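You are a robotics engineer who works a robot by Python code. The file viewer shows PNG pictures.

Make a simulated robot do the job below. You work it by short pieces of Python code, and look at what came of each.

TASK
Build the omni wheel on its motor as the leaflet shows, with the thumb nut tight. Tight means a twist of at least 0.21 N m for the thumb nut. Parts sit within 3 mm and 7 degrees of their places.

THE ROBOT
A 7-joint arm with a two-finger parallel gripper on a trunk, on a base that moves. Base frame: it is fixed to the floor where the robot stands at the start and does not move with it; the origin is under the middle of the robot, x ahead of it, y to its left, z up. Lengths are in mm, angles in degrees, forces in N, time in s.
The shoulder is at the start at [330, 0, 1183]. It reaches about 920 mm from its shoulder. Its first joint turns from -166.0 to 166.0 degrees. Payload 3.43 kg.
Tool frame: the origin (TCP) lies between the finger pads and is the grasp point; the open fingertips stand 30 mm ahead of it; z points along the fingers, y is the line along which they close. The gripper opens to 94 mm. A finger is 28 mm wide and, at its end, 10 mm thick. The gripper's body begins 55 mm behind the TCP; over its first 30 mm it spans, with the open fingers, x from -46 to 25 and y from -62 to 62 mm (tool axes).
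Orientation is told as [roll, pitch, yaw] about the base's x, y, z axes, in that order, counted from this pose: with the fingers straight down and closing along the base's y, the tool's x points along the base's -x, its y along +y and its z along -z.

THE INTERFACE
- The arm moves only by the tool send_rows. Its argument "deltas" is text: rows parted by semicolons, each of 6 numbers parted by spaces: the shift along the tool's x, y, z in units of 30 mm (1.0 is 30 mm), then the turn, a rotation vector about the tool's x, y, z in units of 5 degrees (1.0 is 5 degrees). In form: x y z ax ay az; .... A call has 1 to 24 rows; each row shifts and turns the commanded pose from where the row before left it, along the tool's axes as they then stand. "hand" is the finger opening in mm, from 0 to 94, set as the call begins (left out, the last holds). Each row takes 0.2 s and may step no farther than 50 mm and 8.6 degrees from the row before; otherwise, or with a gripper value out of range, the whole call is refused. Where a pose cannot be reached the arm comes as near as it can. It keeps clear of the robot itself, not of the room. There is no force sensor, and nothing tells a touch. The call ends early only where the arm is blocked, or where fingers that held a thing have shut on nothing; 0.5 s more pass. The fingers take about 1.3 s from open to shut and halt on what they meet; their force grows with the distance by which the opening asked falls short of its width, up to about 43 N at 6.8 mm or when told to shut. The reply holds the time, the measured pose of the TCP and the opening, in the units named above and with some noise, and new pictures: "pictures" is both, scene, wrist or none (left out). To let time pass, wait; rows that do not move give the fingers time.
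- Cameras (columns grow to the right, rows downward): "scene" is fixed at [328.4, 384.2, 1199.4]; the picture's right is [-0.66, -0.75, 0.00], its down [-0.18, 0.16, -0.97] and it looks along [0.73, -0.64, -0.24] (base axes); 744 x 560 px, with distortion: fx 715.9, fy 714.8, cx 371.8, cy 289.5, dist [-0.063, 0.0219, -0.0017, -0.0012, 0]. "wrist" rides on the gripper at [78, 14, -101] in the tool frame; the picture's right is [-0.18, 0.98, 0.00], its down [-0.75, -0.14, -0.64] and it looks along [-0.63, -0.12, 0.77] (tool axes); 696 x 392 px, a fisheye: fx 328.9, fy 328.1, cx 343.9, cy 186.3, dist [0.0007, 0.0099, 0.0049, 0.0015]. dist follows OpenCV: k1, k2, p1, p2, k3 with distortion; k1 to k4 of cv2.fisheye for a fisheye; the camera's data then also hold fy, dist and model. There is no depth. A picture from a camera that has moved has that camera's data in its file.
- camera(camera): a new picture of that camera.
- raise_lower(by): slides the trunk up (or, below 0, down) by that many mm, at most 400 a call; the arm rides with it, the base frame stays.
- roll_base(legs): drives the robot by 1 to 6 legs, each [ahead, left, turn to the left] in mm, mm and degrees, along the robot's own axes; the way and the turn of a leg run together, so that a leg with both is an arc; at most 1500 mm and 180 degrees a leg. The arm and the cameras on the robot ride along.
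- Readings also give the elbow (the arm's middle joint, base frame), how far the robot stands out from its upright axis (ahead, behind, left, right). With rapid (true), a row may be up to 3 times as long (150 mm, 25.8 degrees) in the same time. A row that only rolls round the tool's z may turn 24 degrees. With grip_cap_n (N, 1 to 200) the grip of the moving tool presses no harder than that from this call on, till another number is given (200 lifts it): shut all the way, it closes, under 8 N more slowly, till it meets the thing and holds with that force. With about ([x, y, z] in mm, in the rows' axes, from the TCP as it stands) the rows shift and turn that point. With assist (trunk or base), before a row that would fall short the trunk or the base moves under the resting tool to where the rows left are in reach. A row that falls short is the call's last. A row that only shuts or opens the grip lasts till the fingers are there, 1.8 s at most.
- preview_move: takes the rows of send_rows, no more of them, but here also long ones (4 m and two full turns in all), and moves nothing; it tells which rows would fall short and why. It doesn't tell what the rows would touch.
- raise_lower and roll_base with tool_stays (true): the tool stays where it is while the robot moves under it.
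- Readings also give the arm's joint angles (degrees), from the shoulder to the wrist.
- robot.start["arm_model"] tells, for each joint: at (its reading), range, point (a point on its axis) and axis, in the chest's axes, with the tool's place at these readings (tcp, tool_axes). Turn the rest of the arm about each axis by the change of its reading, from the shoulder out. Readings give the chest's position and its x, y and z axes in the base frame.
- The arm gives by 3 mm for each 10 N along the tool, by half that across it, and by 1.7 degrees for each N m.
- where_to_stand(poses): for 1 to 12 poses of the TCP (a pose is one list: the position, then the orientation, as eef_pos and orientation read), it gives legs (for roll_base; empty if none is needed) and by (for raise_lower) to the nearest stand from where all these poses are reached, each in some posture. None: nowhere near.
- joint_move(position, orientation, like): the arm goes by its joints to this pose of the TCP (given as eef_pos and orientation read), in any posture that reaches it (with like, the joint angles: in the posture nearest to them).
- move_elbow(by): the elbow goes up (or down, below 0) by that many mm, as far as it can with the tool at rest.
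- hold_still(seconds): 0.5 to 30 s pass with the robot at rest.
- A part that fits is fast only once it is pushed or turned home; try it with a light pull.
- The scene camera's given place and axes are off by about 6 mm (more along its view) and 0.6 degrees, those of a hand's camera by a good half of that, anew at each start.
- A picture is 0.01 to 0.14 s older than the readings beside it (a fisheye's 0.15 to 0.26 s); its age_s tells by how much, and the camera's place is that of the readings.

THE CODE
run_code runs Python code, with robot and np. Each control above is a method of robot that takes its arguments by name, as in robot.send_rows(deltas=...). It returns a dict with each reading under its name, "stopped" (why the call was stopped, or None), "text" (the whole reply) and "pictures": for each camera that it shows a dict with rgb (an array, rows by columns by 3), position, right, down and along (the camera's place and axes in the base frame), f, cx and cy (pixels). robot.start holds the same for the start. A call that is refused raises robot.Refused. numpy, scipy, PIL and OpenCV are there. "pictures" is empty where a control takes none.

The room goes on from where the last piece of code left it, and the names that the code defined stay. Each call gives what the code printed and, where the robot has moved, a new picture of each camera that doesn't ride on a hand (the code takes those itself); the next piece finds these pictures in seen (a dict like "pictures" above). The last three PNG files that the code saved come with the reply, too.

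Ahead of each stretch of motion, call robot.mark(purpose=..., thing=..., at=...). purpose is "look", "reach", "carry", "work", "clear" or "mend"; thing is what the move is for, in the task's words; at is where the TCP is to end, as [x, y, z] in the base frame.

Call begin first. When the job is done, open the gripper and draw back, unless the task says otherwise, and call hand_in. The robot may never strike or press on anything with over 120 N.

Request:
begin()

```text
The code runs in /workdir/runs/start0.
time: 0.0
eef_pos: [600.3, -260.5, 1139.5]
orientation: [0.0, 0.0, 0.0]
gripper_width: 94.2
joint angles: [-7.8, 89.9, 63.1, 110.3, -99.9, -115.2, -104.7]
elbow: [703.3, 15.8, 1198.7]
trunk travel left (down, up): [-378.0, 232.0]
robot x, y, heading: [-0.5, -0.5, 0.0]
stands out: [765.0, 450.0, 290.0, 327.0]
chest position: [330.5, -0.3, 1182.2]
chest axes: [[1.0, 0.0, -0.0002], [0.0, 1.0, 0.0], [0.0002, 0.0, 1.0]]
at 0 s; pictures: scene
```

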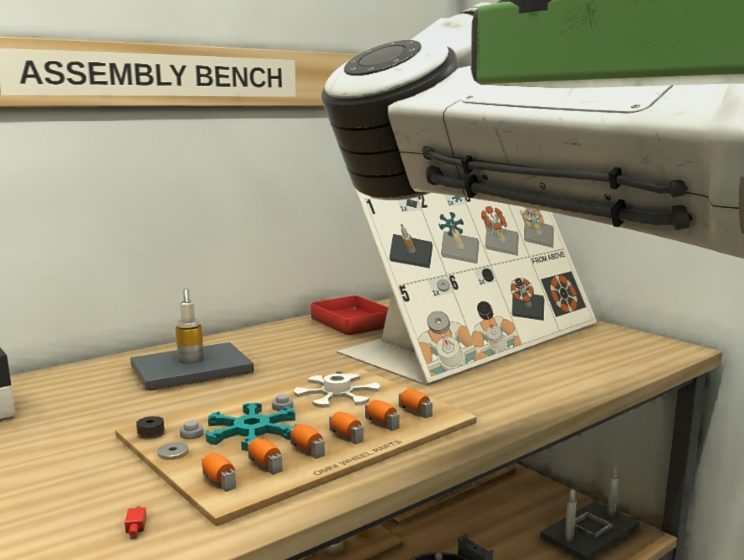

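```python
import cv2, json
from PIL import Image
print(robot.start.keys())
print({k:v for k,v in robot.start.items() if k not in('pictures','text')})
s=robot.camera(camera='scene'); w=robot.camera(camera='wrist')
S0=s['pictures']['scene']; W0=w['pictures']['wrist']
for p in (S0,W0): print({k:v for k,v in p.items() if k!='rgb'})
def save(p,name,box=None,sc=1):
    im=Image.fromarray(np.asarray(p['rgb'] if isinstance(p,dict) else p).astype(np.uint8))
    if box: im=im.crop(box)
    im=im.resize((int(im.width*sc),int(im.height*sc)),Image.BICUBIC)
    im.save(name)
save(S0,'a.png',(350,180,610,390),5)
save(S0,'b.png',(100,270,490,540),4)
save(W0,'c.png',None,2)
```

```text
dict_keys(['stopped', 'text', 'time', 'eef_pos', 'orientation', 'gripper_width', 'joint angles', 'elbow', 'trunk travel left (down, up)', 'robot x, y, heading', 'stands out', 'chest position', 'chest axes', 'pictures', 'arm_model'])
{'stopped': None, 'time': 0.0, 'eef_pos': [600.3, -260.5, 1139.5], 'orientation': [0.0, 0.0, 0.0], 'gripper_width': 94.2, 'joint angles': [-7.8, 89.9, 63.1, 110.3, -99.9, -115.2, -104.7], 'elbow': [703.3, 15.8, 1198.7], 'trunk travel left (down, up)': [-378.0, 232.0], 'robot x, y, heading': [-0.5, -0.5, 0.0], 'stands out': [765.0, 450.0, 290.0, 327.0], 'chest position': [330.5, -0.3, 1182.2], 'chest axes': [[1.0, 0.0, -0.0002], [0.0, 1.0, 0.0], [0.0002, 0.0, 1.0]], 'arm_model': {'at': [-7.75, 89.94, 63.11, 110.27, -99.92, -115.16, -104.74], 'range': [[-164.0, 164.0], [-66.0, 124.0], [-147.0, 147.0], [2.0, 147.0], [-164.0, 164.0], [-115.0, 115.0], [-172.0, 172.0]], 'point': [[-0.3, 0.0, 100.3], [-0.2, 0.0, 0.3], [110.0, 15.0, 0.2], [371.9, 16.9, 16.9], [384.1, -82.0, 67.5], [270.2, -261.5, 162.5], [270.2, -261.5, 92.5]], 'axis': [[0.0002, 0.0, -1.0], [0.1349, -0.9909, 0.0], [0.9909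, 0.1349, -0.0009], [0.0602, -0.4483, -0.8918], [-0.23, -0.8756, 0.4247], [-0.9672, 0.2542, 0.0002], [0.0, 0.0006, -1.0]], 'slides': [False, False, False, False, False, False, False], 'tcp': [270.2, -261.4, -42.5], 'tool_axes': [[-1.0, -0.0003, 0.0], [-0.0003, 1.0, 0.0006], [0.0, 0.0006, -1.0]]}}
{'position': array([ 328.4,  384.2, 1199.4]), 'right': array([-0.6597, -0.7515,  0.    ]), 'down': array([-0.1774,  0.1558, -0.9717]), 'along': array([ 0.7303, -0.641 , -0.2361]), 'f': 715.9, 'cx': 371.8, 'cy': 289.5, 'fy': 714.8, 'dist': array([-0.063 ,  0.0219, -0.0017, -0.0012,  0.    ]), 'model': 'radial', 'age_s': 0.074}
{'position': array([ 522.7, -246.4, 1240.9]), 'right': array([1.84e-01, 9.83e-01, 3.00e-04]), 'down': array([ 0.7536, -0.1412,  0.642 ]), 'along': array([ 0.631 , -0.118 , -0.7667]), 'f': 328.9, 'cx': 343.9, 'cy': 186.3, 'fy': 328.1, 'dist': array([0.0007, 0.0099, 0.0049, 0.0015]), 'model': 'fisheye', 'age_s': 0.178}
at 0 s; pictures: a.png, b.png, c.png
```

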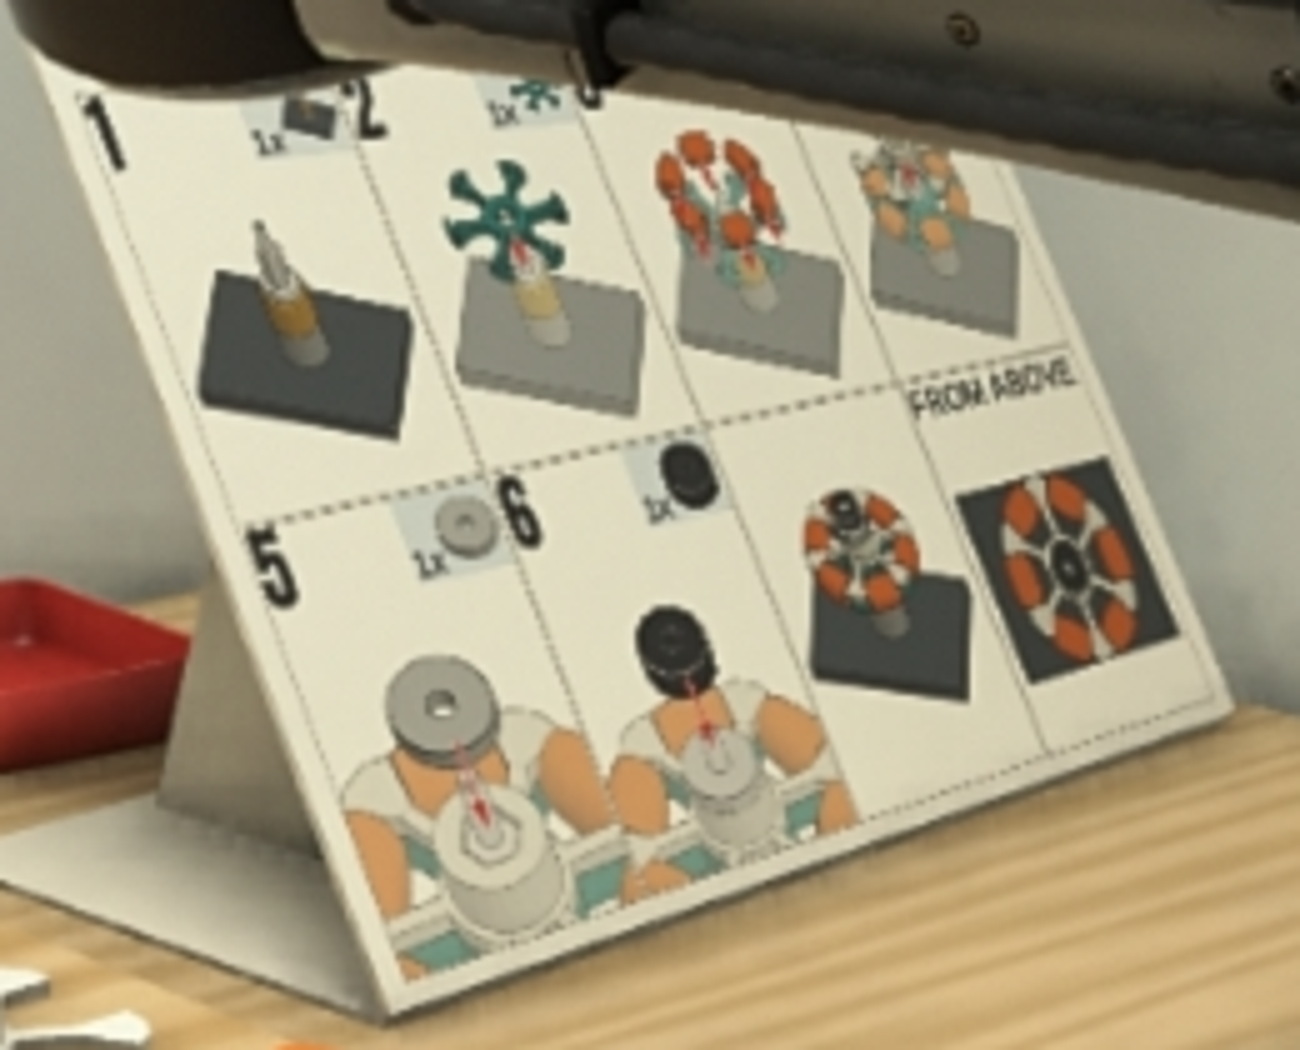

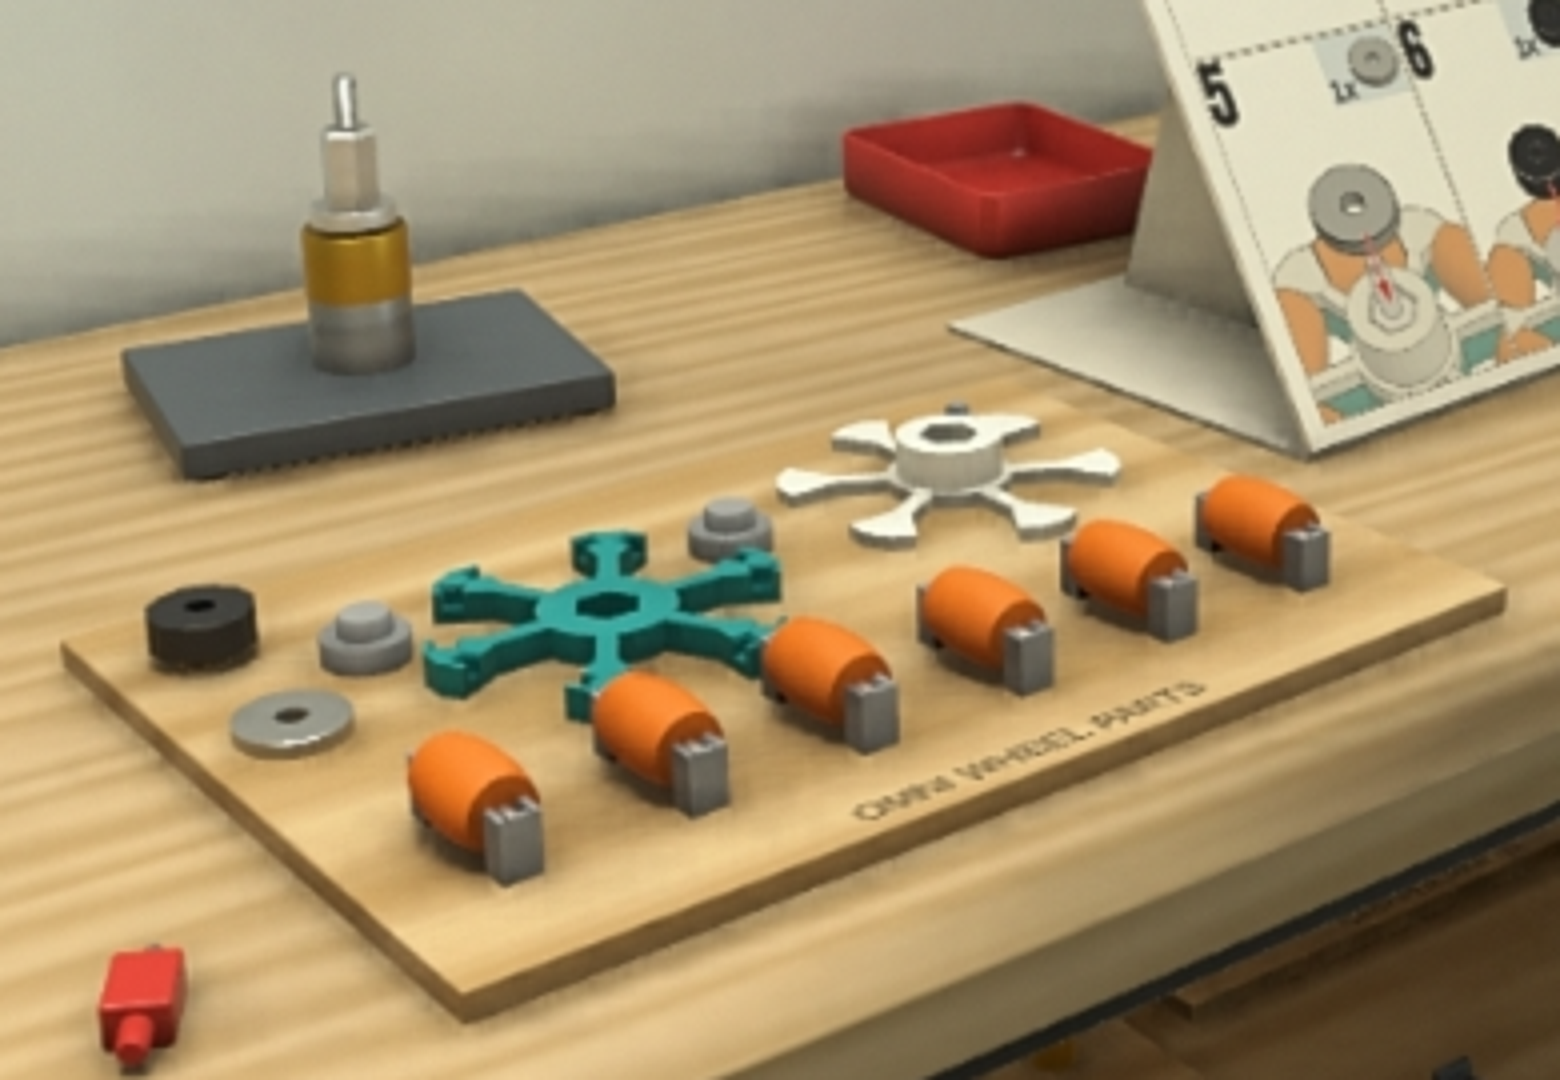

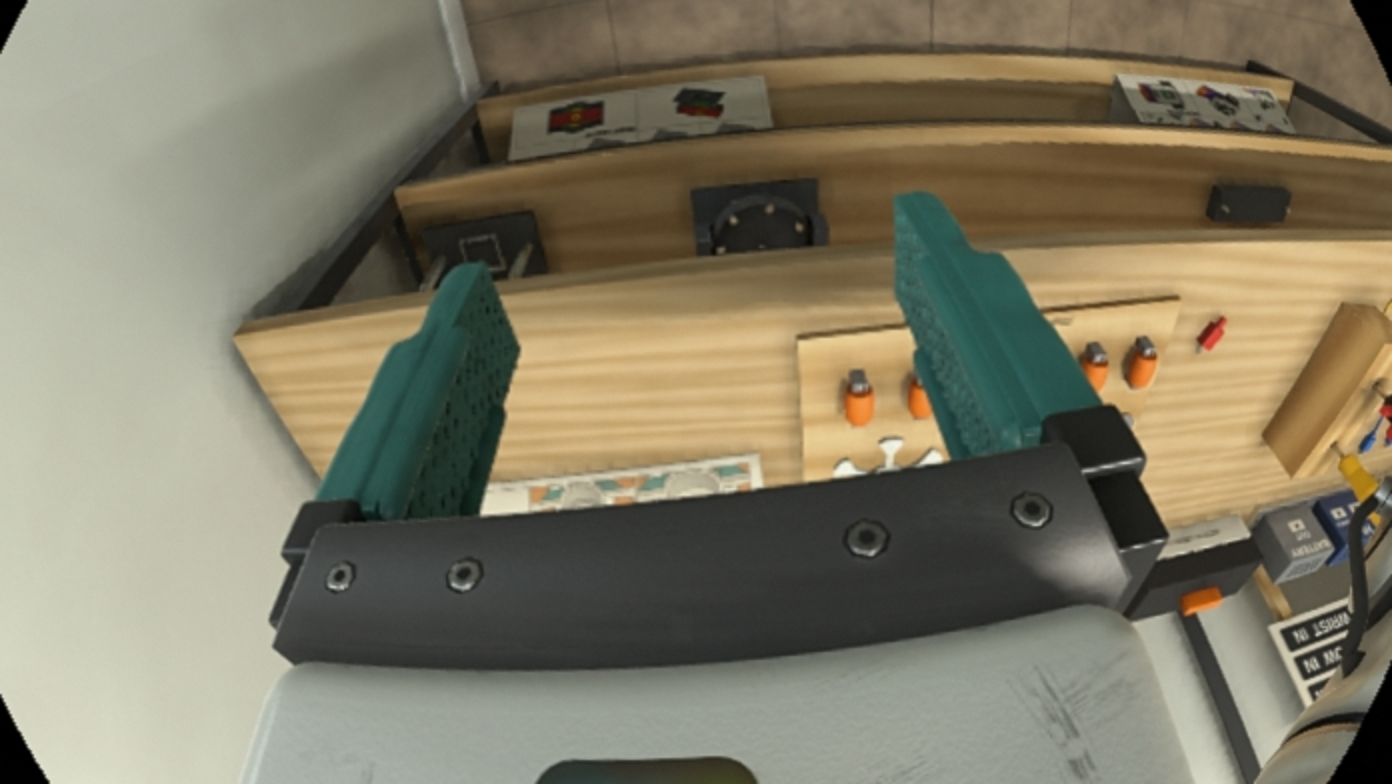

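```python
from scipy.spatial.transform import Rotation as Rot
from scipy.optimize import least_squares
np.set_printoptions(precision=2,suppress=True,linewidth=150)
def Kof(p): return np.array([[p['f'],0,p['cx']],[0,p['fy'],p['cy']],[0,0,1.]])
def Rof(p): return np.array([p['right'],p['down'],p['along']]).T
def ray(p,uv):
    uv=np.asarray(uv,float).reshape(-1,1,2)
    if p['model']=='fisheye': n=cv2.fisheye.undistortPoints(uv,Kof(p),np.asarray(p['dist'],float))
    else: n=cv2.undistortPoints(uv,Kof(p),np.asarray(p['dist'],float))
    n=n.reshape(-1,2); d=np.c_[n,np.ones(len(n))]@Rof(p).T
    d/=np.linalg.norm(d,axis=1,keepdims=True)
    return d if len(d)>1 else d[0]
def proj(p,X):
    X=np.asarray(X,float); one=X.ndim==1
    c=(X.reshape(-1,3)-p['position'])@Rof(p)
    k=p['dist']
    if p['model']=='fisheye':
        r=np.hypot(c[:,0],c[:,1])+1e-12; th=np.arctan2(r,c[:,2])
        td=th*(1+k[0]*th**2+k[1]*th**4+k[2]*th**6+k[3]*th**8)
        x=c[:,0]/r*td; y=c[:,1]/r*td
    else:
        a=c[:,0]/c[:,2]; b=c[:,1]/c[:,2]; r2=a*a+b*b; g=1+k[0]*r2+k[1]*r2**2+k[4]*r2**3
        x=a*g+2*k[2]*a*b+k[3]*(r2+2*a*a); y=b*g+k[2]*(r2+2*b*b)+2*k[3]*a*b
    o=np.c_[x*p['f']+p['cx'],y*p['fy']+p['cy']]
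    return o[0] if one else o
def onz(p,uv,z):
    d=ray(p,uv); 
    if d.ndim==1: return p['position']+d*(z-p['position'][2])/d[2]
    return p['position']+d*((z-p['position'][2])/d[:,2])[:,None]
def tri(obs):
    A=np.zeros((3,3));b=np.zeros(3)
    for p,uv in obs:
        d=ray(p,uv);M=np.eye(3)-np.outer(d,d);A+=M;b+=M@p['position']
    X=np.linalg.solve(A,b)
    return X,[np.round(proj(p,X)-uv,1) for p,uv in obs]
sb=lambda x,y:((x+.5)/4-.5+100,(y+.5)/4-.5+270)
wc=lambda x,y:((x+.5)/2-.5,(y+.5)/2-.5)
print(tri([(S0,sb(463,995)),(W0,wc(1179,299))]))
print(tri([(S0,sb(1505,590)),(W0,wc(797,339))]))
print('roller6',tri([(S0,sb(1260,515)),(W0,wc(859,405))]))
print('roller1',tri([(S0,sb(470,785)),(W0,wc(1141,370))]))
print('red',tri([(S0,sb(143,980)),(W0,wc(1212,335))]))
print('leaflet',tri([(S0,sb(1310,455)),(W0,wc(759,453))]))
print('bench corner',tri([(S0,(722,352)),(W0,wc(236,338))]))
```

```text
(array([837.48, 119.13, 855.4 ]), [array([0.8, 1.2]), array([0.3, 0.7])])
(array([ 827.38, -219.36,  854.99]), [array([2.4, 2.3]), array([1.1, 2.3])])
roller6 (array([ 887.42, -176.74,  871.94]), [array([1.7, 2.1]), array([0.8, 1.9])])
roller1 (array([896.01,  83.64, 871.91]), [array([0.3, 0.5]), array([0.2, 0.3])])
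red (array([882.46, 172.74, 858.9 ]), [array([1. , 1.6]), array([0.4, 0.8])])
leaflet (array([ 949.43, -261.88,  850.86]), [array([1.7, 2.1]), array([0.8, 1.9])])
bench corner (array([ 734.29, -681.79,  855.31]), [array([3.5, 1. ]), array([1.7, 2.2])])
at 0 s; pictures: none, as the robot has not moved
```

```python
zt=856
for n,uv,z in [('trayFL',sb(62,645),856),('plate fl bottom',sb(188,478),850),('plate fr bottom',sb(614,407),850),('plate fl top',sb(186,447),862),('plate fr top',sb(614,375),862),('plate bl top',sb(123,353),862),('plate br top',sb(522,290),862),
   ('teal',sb(608,603),866),('white',sb(950,432),876),('nut',sb(200,605),871),('washer',sb(292,715),860),('peg1',sb(365,610),872),('peg2',sb(730,505),872),
   ('r1',sb(470,785),872),('r2',sb(655,725),872),('r3',sb(825,668),872),('r4',sb(982,615),872),('r5',sb(1125,567),872),('r6',sb(1260,518),872),('leafL',sb(1310,455),850),('leafR',(596,323),850)]:
    print(n,onz(S0,uv,z))
m=onz(S0,sb(363,352),862);print(m)
for z in range(860,980,10): print(z,(proj(S0,[m[0],m[1],z])-[100,270])*4)
save(S0,'a.png',(160,280,220,370),12)
save(S0,'b.png',(195,385,315,480),12)
save(S0,'c.png',(285,360,445,440),10)
```

```text
trayFL [1073.09  114.71  856.  ]
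plate fl bottom [1185.52   26.83  850.  ]
plate fr bottom [1151.81 -116.41  850.  ]
plate fl top [1182.6    27.83  862.  ]
plate fr top [1151.3  -116.67  862.  ]
plate bl top [1286.78    4.94  862.  ]
plate br top [1257.71 -142.27  862.  ]
teal [978.43  -6.18 866.  ]
white [1000.8  -147.38  876.  ]
nut [1041.21   86.69  871.  ]
washer [982.84  88.57 860.  ]
peg1 [1006.32   54.26  872.  ]
peg2 [1004.12  -65.4   872.  ]
r1 [896.98  83.43 872.  ]
r2 [895.01  31.99 872.  ]
r3 [893.83 -19.98 872.  ]
r4 [892.69 -72.24 872.  ]
r5 [ 891.3  -123.66  872.  ]
r6 [ 891.82 -178.1   872.  ]
leafL [ 957.9  -267.25  850.  ]
leafR [ 964.62 -694.14  850.  ]
[1231.41  -61.47  862.  ]
860 [361.66 355.78]
870 [359.91 329.41]
880 [358.15 302.92]
890 [356.39 276.29]
900 [354.63 249.53]
910 [352.87 222.63]
920 [351.11 195.61]
930 [349.34 168.45]
940 [347.58 141.16]
950 [345.82 113.74]
960 [344.05  86.19]
970 [342.28  58.51]
at 0 s; pictures: a.png, b.png, c.png
```

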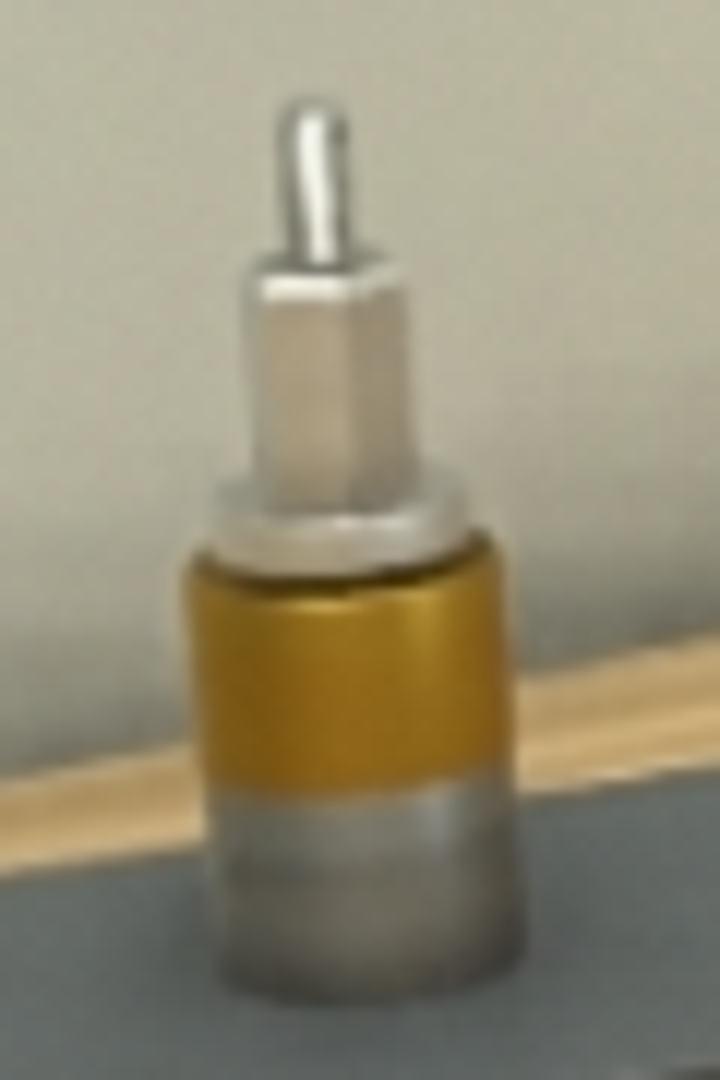

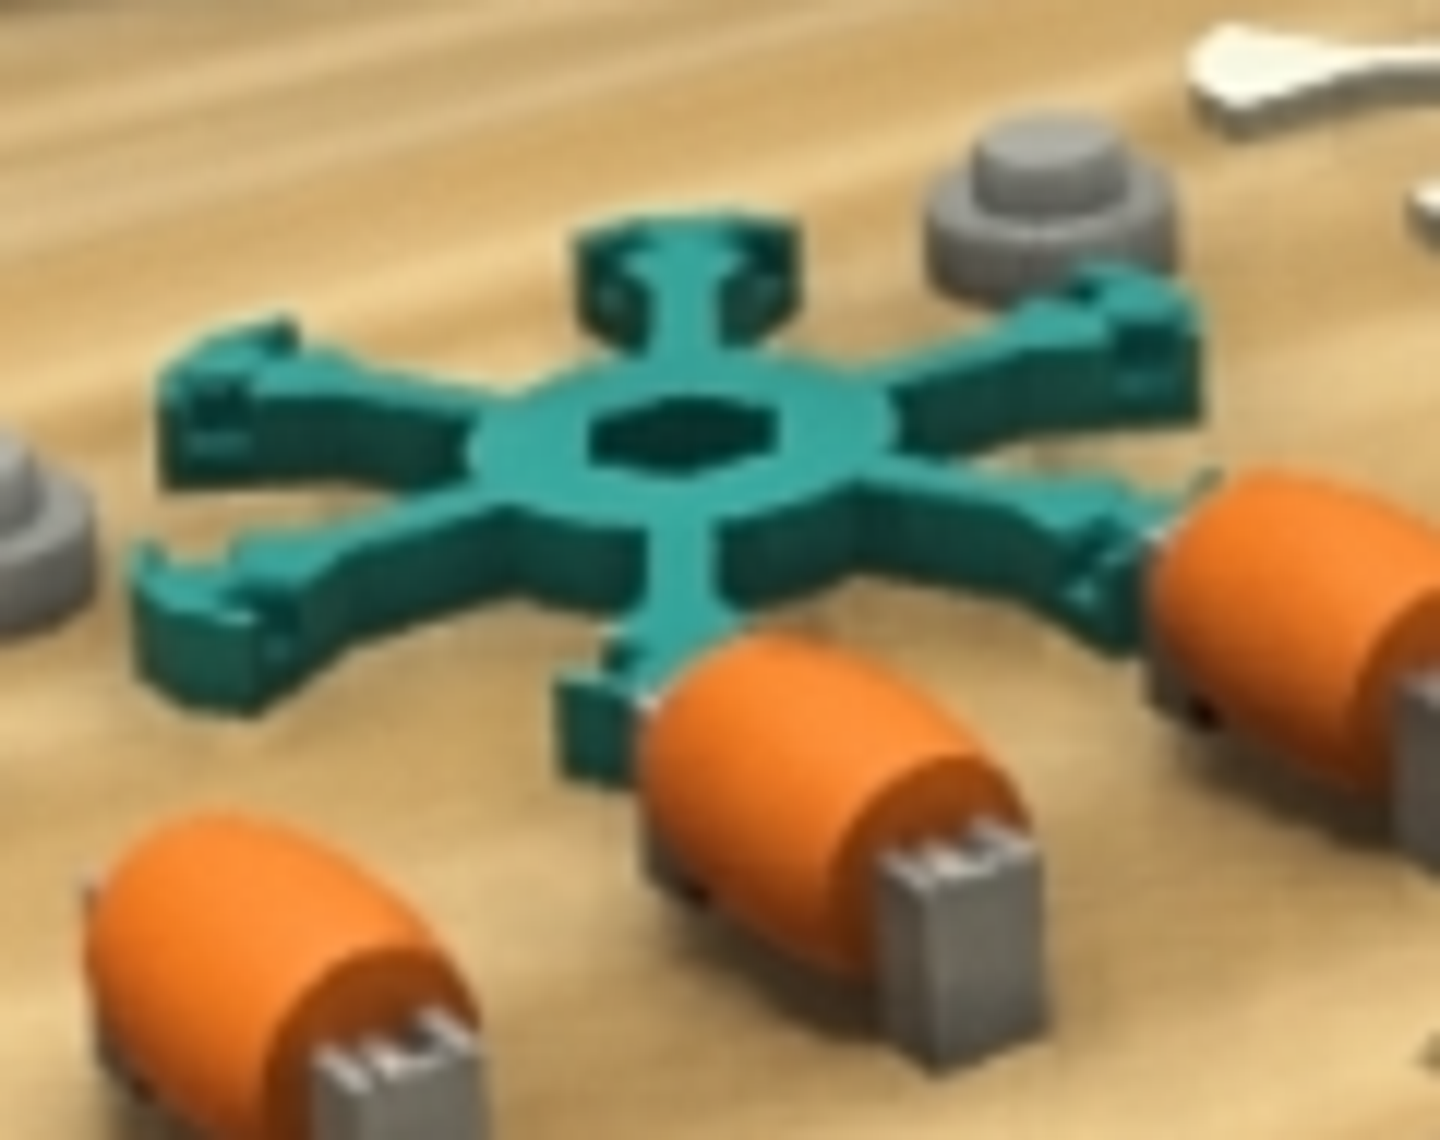

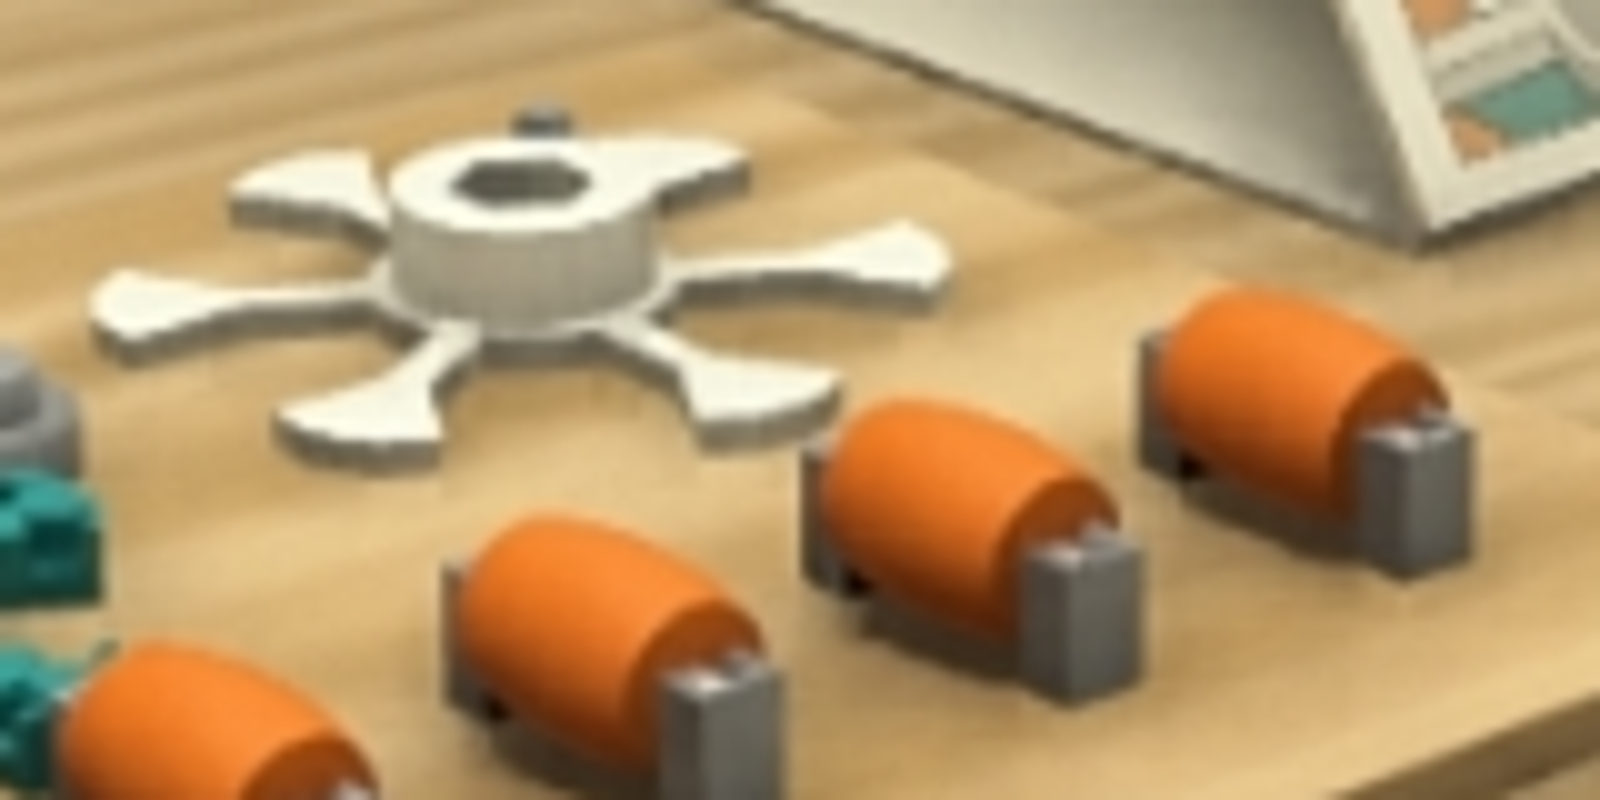

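```python
poses=[[893,83,900,0,0,0],[891,-178,900,0,0,0],[978,-6,890,0,0,0],[1041,87,890,0,0,0],[1220,-58,1030,0,0,0],[1270,-58,950,0,0,0],[1245,-15,950,0,0,60],[1245,-100,950,0,0,-60],[1270,-58,1000,0,0,90],[1220,-58,980,0,0,-90]]
r=robot.where_to_stand(poses=poses);print(r['text'])
AM=robot.start['arm_model']
def fk(q):
    # returns tcp, R, joint points in chest frame
    Rm=np.eye(3);t=np.zeros(3);pts=[]
    for i in range(7):
        a=np.array(AM['axis'][i]);a/=np.linalg.norm(a);p=np.array(AM['point'][i])
        pts.append(Rm@p+t)
        Ri=Rot.from_rotvec(a*np.radians(q[i]-AM['at'][i])).as_matrix()
        t=Rm@(p-Ri@p)+t;Rm=Rm@Ri
    return Rm@np.array(AM['tcp'])+t, Rm@np.array(AM['tool_axes']).T, np.array(pts)
print(fk([0,0,0,0,0,0,0]))
print(fk([0,90,0,0,0,0,0]))
# bench edge and shelves
for uv in [(236,338),(700,262),(1100,238),(1380,240)]: print(onz(W0,wc(*uv),850))
for uv in [(722,352),(500,437),(300,515)]: print(onz(S0,uv,850))
for z in (150,250,400,500,600): print(z,onz(W0,wc(478,100),z),onz(W0,wc(398,192),z),onz(S0,(676,525),z))
print(onz(W0,wc(495,85),0),onz(W0,wc(1250,62),0))
```

```text
legs: [[375.0, 0.0, 0.0]]
by: 0.0
(array([  -0.09,  -64.47, -904.67]), array([[-1., -0.,  0.],
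       [-0.,  1.,  0.],
       [-0.,  0., -1.]]), array([[  -0.3 ,    0.  ,  100.3 ],
       [  -0.2 ,   -0.01,    0.3 ],
       [  -0.18,   -0.01, -110.92],
       [  37.34,   -0.03, -370.66],
       [  -0.14,    0.02, -475.95],
       [  -0.14,  -64.52, -699.67],
       [  -0.09,  -64.5 , -769.67]]))
(array([904.77, -64.46,   0.4 ]), array([[ 0., -0.,  1.],
       [-0.,  1.,  0.],
       [-1., -0.,  0.]]), array([[ -0.3 ,   0.  , 100.3 ],
       [ -0.2 ,  -0.01,   0.3 ],
       [111.02,  -0.01,   0.32],
       [370.76,  -0.02,  37.84],
       [476.04,   0.03,   0.36],
       [699.77, -64.51,   0.36],
       [769.77, -64.49,   0.4 ]]))
[ 731.92 -688.57  850.  ]
[ 748.14 -280.39  850.  ]
[770.57  23.68 850.  ]
[801.41 395.53 850.  ]
[ 746.35 -698.96  850.  ]
[ 786.85 -209.49  850.  ]
[802.96  53.75 850.  ]
150 [ 749.5  -657.09  150.  ] [ 877.64 -872.89  150.  ] [ 1045.22 -1320.24   150.  ]
250 [ 728.71 -619.45  250.  ] [ 845.1  -815.46  250.  ] [  976.91 -1157.82   250.  ]
400 [ 697.53 -562.98  400.  ] [ 796.3  -729.32  400.  ] [ 874.45 -914.19  400.  ]
500 [ 676.74 -525.33  500.  ] [ 763.76 -671.89  500.  ] [ 806.15 -751.77  500.  ]
600 [ 655.95 -487.68  600.  ] [ 731.22 -614.46  600.  ] [ 737.84 -589.35  600.  ]
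[ 760.23 -670.45    0.  ] [866.44 996.26   0.  ]
at 0 s; pictures: scene
```

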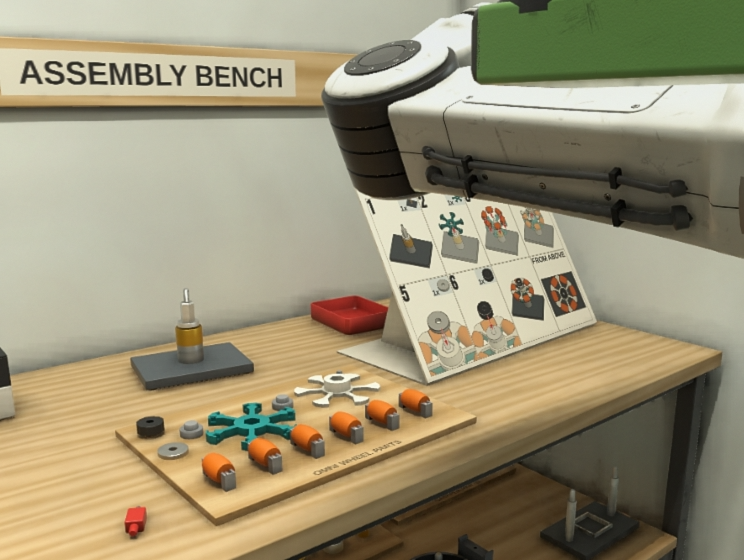

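```python
for x in (1000,1100,1150,1200,1250,1300,1350,1400,1500):
    r=robot.where_to_stand(poses=[[x,-58,960,0,0,0]]);print(x,r['text'].replace('\n',' '))
R0=np.diag([-1.,1,-1])
def Rori(o): return Rot.from_euler('xyz',o,degrees=True).as_matrix()@R0
lo=np.array(AM['range'])[:,0];hi=np.array(AM['range'])[:,1]
def ik(pos,ori,chest,q0,w=0.02):
    Rt=Rori(ori)
    def f(q):
        p,Rm,_=fk(q)
        return np.r_[p+chest-pos,np.degrees(Rot.from_matrix(Rm@Rt.T).as_rotvec())*3,w*(q-q0)]
    s=least_squares(f,np.clip(q0,lo+.01,hi-.01),bounds=(lo,hi))
    return s.x,np.linalg.norm(s.fun[:6])
q0=np.array(AM['at'])
for dx,dz in ((290,0),(290,100),(320,100),(320,150)):
    ch=np.array([330+dx,0,1183+dz]);print(dx,dz)
    for P in poses:
        q,e=ik(np.array(P[:3]),P[3:],ch,q0);print('  ',P,q.round(0),round(e,1),(fk(q)[2][3]+ch).round(0))
```

```text
1000 legs: [[150.0, 0.0, 0.0]] by: 0.0
1100 legs: [[225.0, 0.0, 0.0]] by: 0.0
1150 legs: [[300.0, 0.0, 0.0]] by: 0.0
1200 legs: [[300.0, 0.0, 0.0]] by: 0.0
1250 legs: [[375.0, 0.0, 0.0]] by: 0.0
1300 legs: [[450.0, 0.0, 0.0]] by: 0.0
1350 legs: [[450.0, 0.0, 0.0]] by: 0.0
1400 legs: [[450.0, -75.0, 0.0]] by: 0.0
1500 legs: None by: None
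290 0
   [893, 83, 900, 0, 0, 0] [-82.  82. 100. 132. -77. -88. -51.] 0.0 [ 709.  357. 1122.]
   [891, -178, 900, 0, 0, 0] [-30.  72.  93. 125. -74. -98. -94.] 0.0 [ 943.  146. 1070.]
   [978, -6, 890, 0, 0, 0] [-60.  77.  96. 118. -76. -92. -59.] 0.0 [ 835.  292. 1095.]
   [1041, 87, 890, 0, 0, 0] [-66.  77.  93. 104. -77. -91. -39.] 0.0 [ 802.  315. 1099.]
   [1220, -58, 1030, 0, 0, 0] [ -28.   88.   76.   63.  -81. -101.  -33.] 0.0 [ 964.  143. 1177.]
   [1270, -58, 950, 0, 0, 0] [-21.  83.  80.  45. -78. -93. -23.] 0.0 [ 978.   97. 1148.]
   [1245, -15, 950, 0, 0, 60] [-29.  81.  78.  56. -76. -95. -85.] 0.0 [ 958.  148. 1135.]
   [1245, -100, 950, 0, 0, -60] [-21.  83.  82.  53. -80. -93.  29.] 0.0 [ 978.   95. 1147.]
   [1270, -58, 1000, 0, 0, 90] [ -20.   86.   75.   45.  -77.  -98. -113.] 0.0 [ 980.   96. 1169.]
   [1220, -58, 980, 0, 0, -90] [-29.  85.  81.  63. -82. -96.  56.] 0.0 [ 962.  146. 1158.]
290 100
   [893, 83, 900, 0, 0, 0] [-76.  85. 119. 125. -68. -70. -55.] 0.0 [ 743.  348. 1233.]
   [891, -178, 900, 0, 0, 0] [-31.  70. 107. 119. -64. -86. -92.] 0.0 [ 933.  148. 1145.]
   [978, -6, 890, 0, 0, 0] [-58.  76. 110. 112. -69. -77. -59.] 0.0 [ 841.  282. 1181.]
   [1041, 87, 890, 0, 0, 0] [-64.  75. 105.  98. -73. -77. -38.] 0.0 [ 807.  305. 1177.]
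   [1220, -58, 1030, 0, 0, 0] [-29.  80.  82.  63. -77. -93. -33.] 0.0 [ 959.  144. 1226.]
   [1270, -58, 950, 0, 0, 0] [-19.  76.  82.  39. -75. -84. -20.] 0.0 [ 974.   82. 1199.]
   [1245, -15, 950, 0, 0, 60] [-28.  74.  81.  51. -72. -87. -82.] 0.0 [ 953.  137. 1186.]
   [1245, -100, 950, 0, 0, -60] [-19.  76.  86.  48. -77. -84.  31.] 0.0 [ 973.   83. 1198.]
   [1270, -58, 1000, 0, 0, 90] [ -20.   78.   78.   43.  -73.  -90. -112.] 0.0 [ 975.   91. 1217.]
   [1220, -58, 980, 0, 0, -90] [-28.  79.  87.  61. -79. -87.  58.] 0.0 [ 957.  141. 1211.]
320 100
   [893, 83, 900, 0, 0, 0] [-77.  88. 123. 130. -66. -67. -59.] 0.0 [ 765.  353. 1248.]
   [891, -178, 900, 0, 0, 0] [-30.  69. 109. 123. -63. -87. -97.] 0.0 [ 964.  143. 1142.]
   [978, -6, 890, 0, 0, 0] [-59.  78. 113. 117. -68. -76. -64.] 0.0 [ 864.  290. 1189.]
   [1041, 87, 890, 0, 0, 0] [-67.  77. 108. 104. -72. -76. -41.] 0.0 [ 821.  316. 1186.]
   [1220, -58, 1030, 0, 0, 0] [-33.  79.  82.  72. -78. -94. -38.] 0.0 [ 978.  166. 1220.]
   [1270, -58, 950, 0, 0, 0] [-25.  75.  84.  52. -75. -85. -27.] 0.0 [ 992.  117. 1192.]
   [1245, -15, 950, 0, 0, 60] [-33.  73.  83.  62. -71. -88. -88.] 0.0 [ 968.  164. 1178.]
   [1245, -100, 950, 0, 0, -60] [-24.  76.  88.  59. -77. -85.  25.] 0.0 [ 994.  112. 1195.]
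   [1270, -58, 1000, 0, 0, 90] [ -25.   77.   78.   55.  -72.  -92. -118.] 0.0 [ 993.  122. 1205.]
   [1220, -58, 980, 0, 0, -90] [-33.  78.  89.  70. -79. -87.  52.] 0.0 [ 977.  164. 1210.]
320 150
   [893, 83, 900, 0, 0, 0] [-72.  86. 131. 125. -61. -60. -62.] 0.0 [ 790.  342. 1284.]
   [891, -178, 900, 0, 0, 0] [-30.  68. 115. 119. -58. -81. -96.] 0.0 [ 959.  138. 1177.]
   [978, -6, 890, 0, 0, 0] [-57.  76. 119. 112. -64. -70. -64.] 0.0 [ 872.  279. 1225.]
   [1041, 87, 890, 0, 0, 0] [-65.  75. 114.  99. -70. -70. -41.] 0.0 [ 829.  307. 1221.]
   [1220, -58, 1030, 0, 0, 0] [-33.  76.  86.  70. -76. -89. -37.] 0.0 [ 974.  162. 1248.]
   [1270, -58, 950, 0, 0, 0] [-23.  72.  86.  47. -73. -81. -25.] 0.0 [ 989.  104. 1219.]
   [1245, -15, 950, 0, 0, 60] [-32.  69.  85.  58. -70. -83. -86.] 0.0 [ 965.  153. 1206.]
   [1245, -100, 950, 0, 0, -60] [-22.  72.  90.  55. -75. -80.  27.] 0.0 [ 991.  101. 1221.]
   [1270, -58, 1000, 0, 0, 90] [ -25.   73.   79.   52.  -70.  -88. -117.] 0.0 [ 989.  115. 1231.]
   [1220, -58, 980, 0, 0, -90] [-32.  75.  92.  67. -77. -82.  54.] 0.0 [ 974.  157. 1238.]
at 0 s; pictures: scene
```

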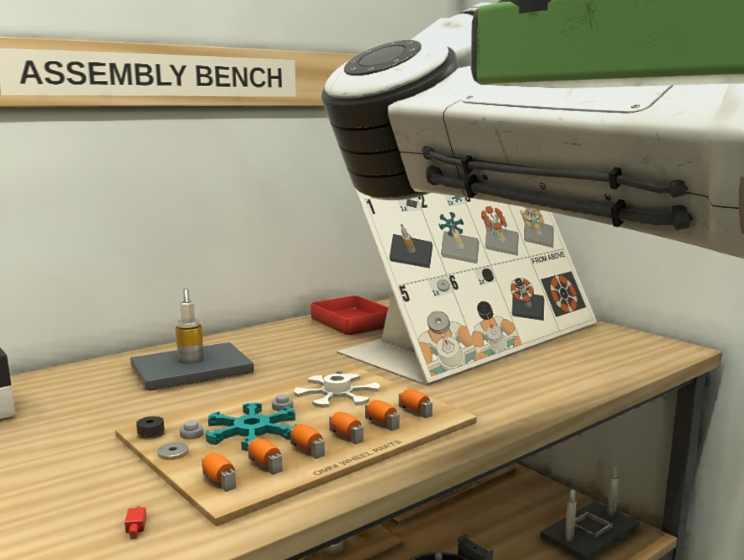

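```python
LOG={}
def snap(cam,n=6,name=None):
    rs=[robot.camera(camera=cam) for _ in range(n)]
    ps=[r['pictures'][cam] for r in rs]
    p=dict(ps[-1]); p['rgb']=np.mean([np.asarray(q['rgb'],float) for q in ps],0)
    p['position']=np.mean([q['position'] for q in ps],0)
    M=np.mean([Rof(q) for q in ps],0);U,_,Vt=np.linalg.svd(M);M=U@Vt
    p['right'],p['down'],p['along']=M.T
    p['sd']=np.std([q['position'] for q in ps],0); p['reply']={k:v for k,v in rs[-1].items() if k!='pictures'}
    if name: LOG[name]=p
    return p
W0=snap('wrist',6,'W0');S0=snap('scene',6,'S0')
print(W0['sd'],W0['position'],W0['reply'])
save(W0,'a.png',(140,120,280,280),7)
save(W0,'b.png',(430,85,590,245),7)
```

```text
[0. 0. 0.] [ 522.7 -246.4 1240.9] {'stopped': None, 'text': 'taken', 'taken': ''}
at 0 s; pictures: a.png, b.png
```

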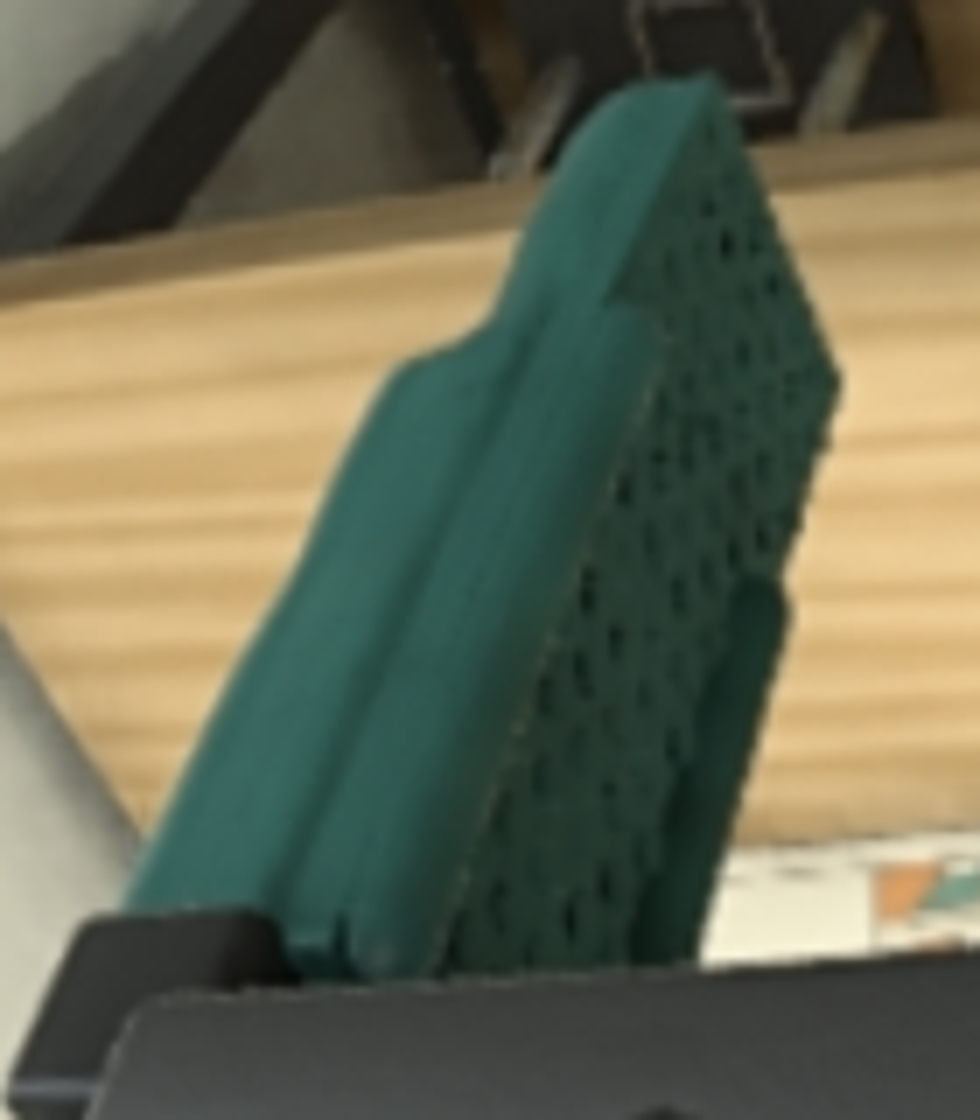

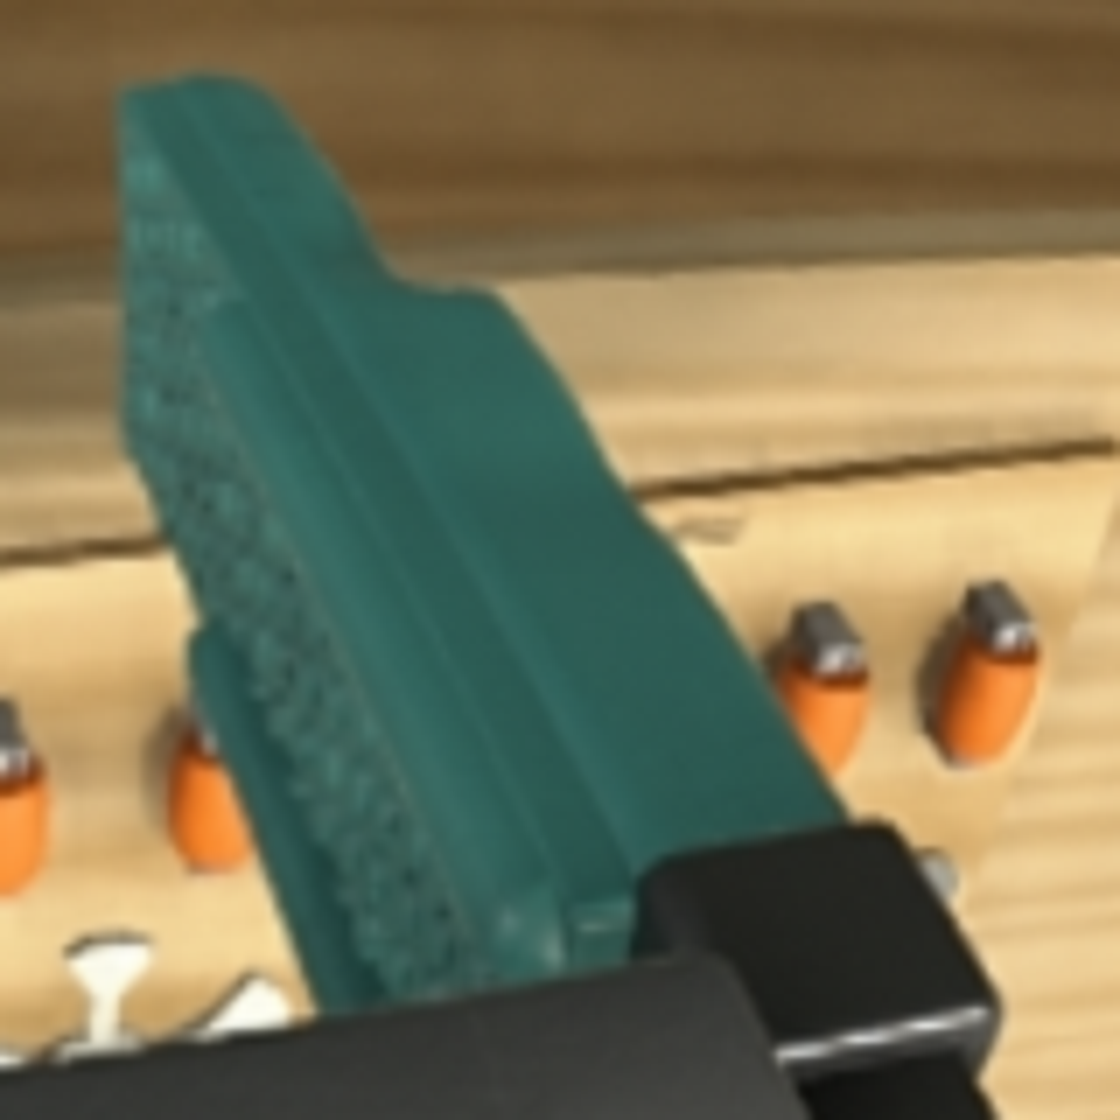

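```python
P0=np.array(robot.start['eef_pos']);Rt0=Rori(robot.start['orientation'])
CT=dict(W0);CT['position']=Rt0.T@(W0['position']-P0);M=Rt0.T@Rof(W0);CT['right'],CT['down'],CT['along']=M.T
print(CT['position'],M.T.round(4).tolist())
def cr(x,y,x0,y0,s): return ((x+.5)/s-.5+x0,(y+.5)/s-.5+y0)
def ony(p,uv,y):
    d=ray(p,uv);return p['position']+d*(y-p['position'][1])/d[1]
for uv in [(714,76),(841,382),(606,300),(778,578)]: print(ony(CT,cr(*uv,140,120,7),-47.1))
for uv in [(119,95),(123,440),(243,300),(205,625)]: print(ony(CT,cr(*uv,430,85,7),47.1))
a=robot.camera(camera='wrist')['pictures']['wrist'];b=robot.camera(camera='wrist')['pictures']['wrist']
print(np.std(a['rgb'].astype(float)-b['rgb']))
```

```text
[  77.6   14.1 -101.4] [[-0.184, 0.9829, -0.0002], [-0.7536, -0.1412, -0.642], [-0.6311, -0.1179, 0.7667]]
[ 12.65 -47.1   29.43]
[-14.11 -47.1   29.48]
[ 12.65 -47.1    3.58]
[-13.88 -47.1    7.94]
[13.98 47.1  25.16]
[-12.13  47.1   25.43]
[13.93 47.1  -0.22]
[-12.06  47.1    4.85]
1.6076112624618808
at 0 s; pictures: none, as the robot has not moved
```

```python
robot.mark(purpose='reach',thing='teal wheel hub',at=[920,-260,1239])
r=robot.raise_lower(by=100);print(r['text'])
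S1=snap('scene',4,'S1');W1=snap('wrist',4,'W1')
r=robot.roll_base(legs=[[320,0,0]]);print(r['text'])
S2=snap('scene',6,'S2');W2=snap('wrist',6,'W2');W2['r']=r
print(S1['position'],S2['position'])
save(W2,'a.png',None,2)
save(S1,'b.png',None,2)
```

```text
time: 1.8
eef_pos: [600.7, -259.9, 1239.8]
orientation: [0.0, 0.0, 0.0]
gripper_width: 94.2
joint angles: [-7.8, 90.2, 63.1, 110.1, -100.2, -115.1, -104.6]
elbow: [702.4, 17.0, 1299.1]
trunk travel left (down, up): [-478.0, 132.0]
robot x, y, heading: [-0.5, -0.5, 0.0]
stands out: [765.0, 450.0, 290.0, 327.0]
chest position: [330.5, 0.5, 1279.0]
chest axes: [[1.0, 0.0, -0.0002], [0.0, 1.0, 0.0], [0.0002, 0.0, 1.0]]
time: 5.1
eef_pos: [920.6, -262.7, 1239.3]
orientation: [0.0, 0.0, -0.1]
gripper_width: 94.2
joint angles: [-7.8, 90.3, 63.1, 110.1, -100.2, -115.1, -104.7]
elbow: [1023.3, 16.2, 1298.6]
trunk travel left (down, up): [-476.0, 134.0]
robot x, y, heading: [324.2, -1.1, -0.3]
stands out: [765.0, 450.0, 290.0, 327.0]
chest position: [652.2, -0.7, 1279.8]
chest axes: [[1.0, -0.0015, 0.0], [0.0015, 1.0, 0.0], [0.0, 0.0, 1.0]]
[ 328.4  384.2 1199.4] [ 328.4  384.2 1199.4]
at 5 s; pictures: scene, a.png, b.png
```

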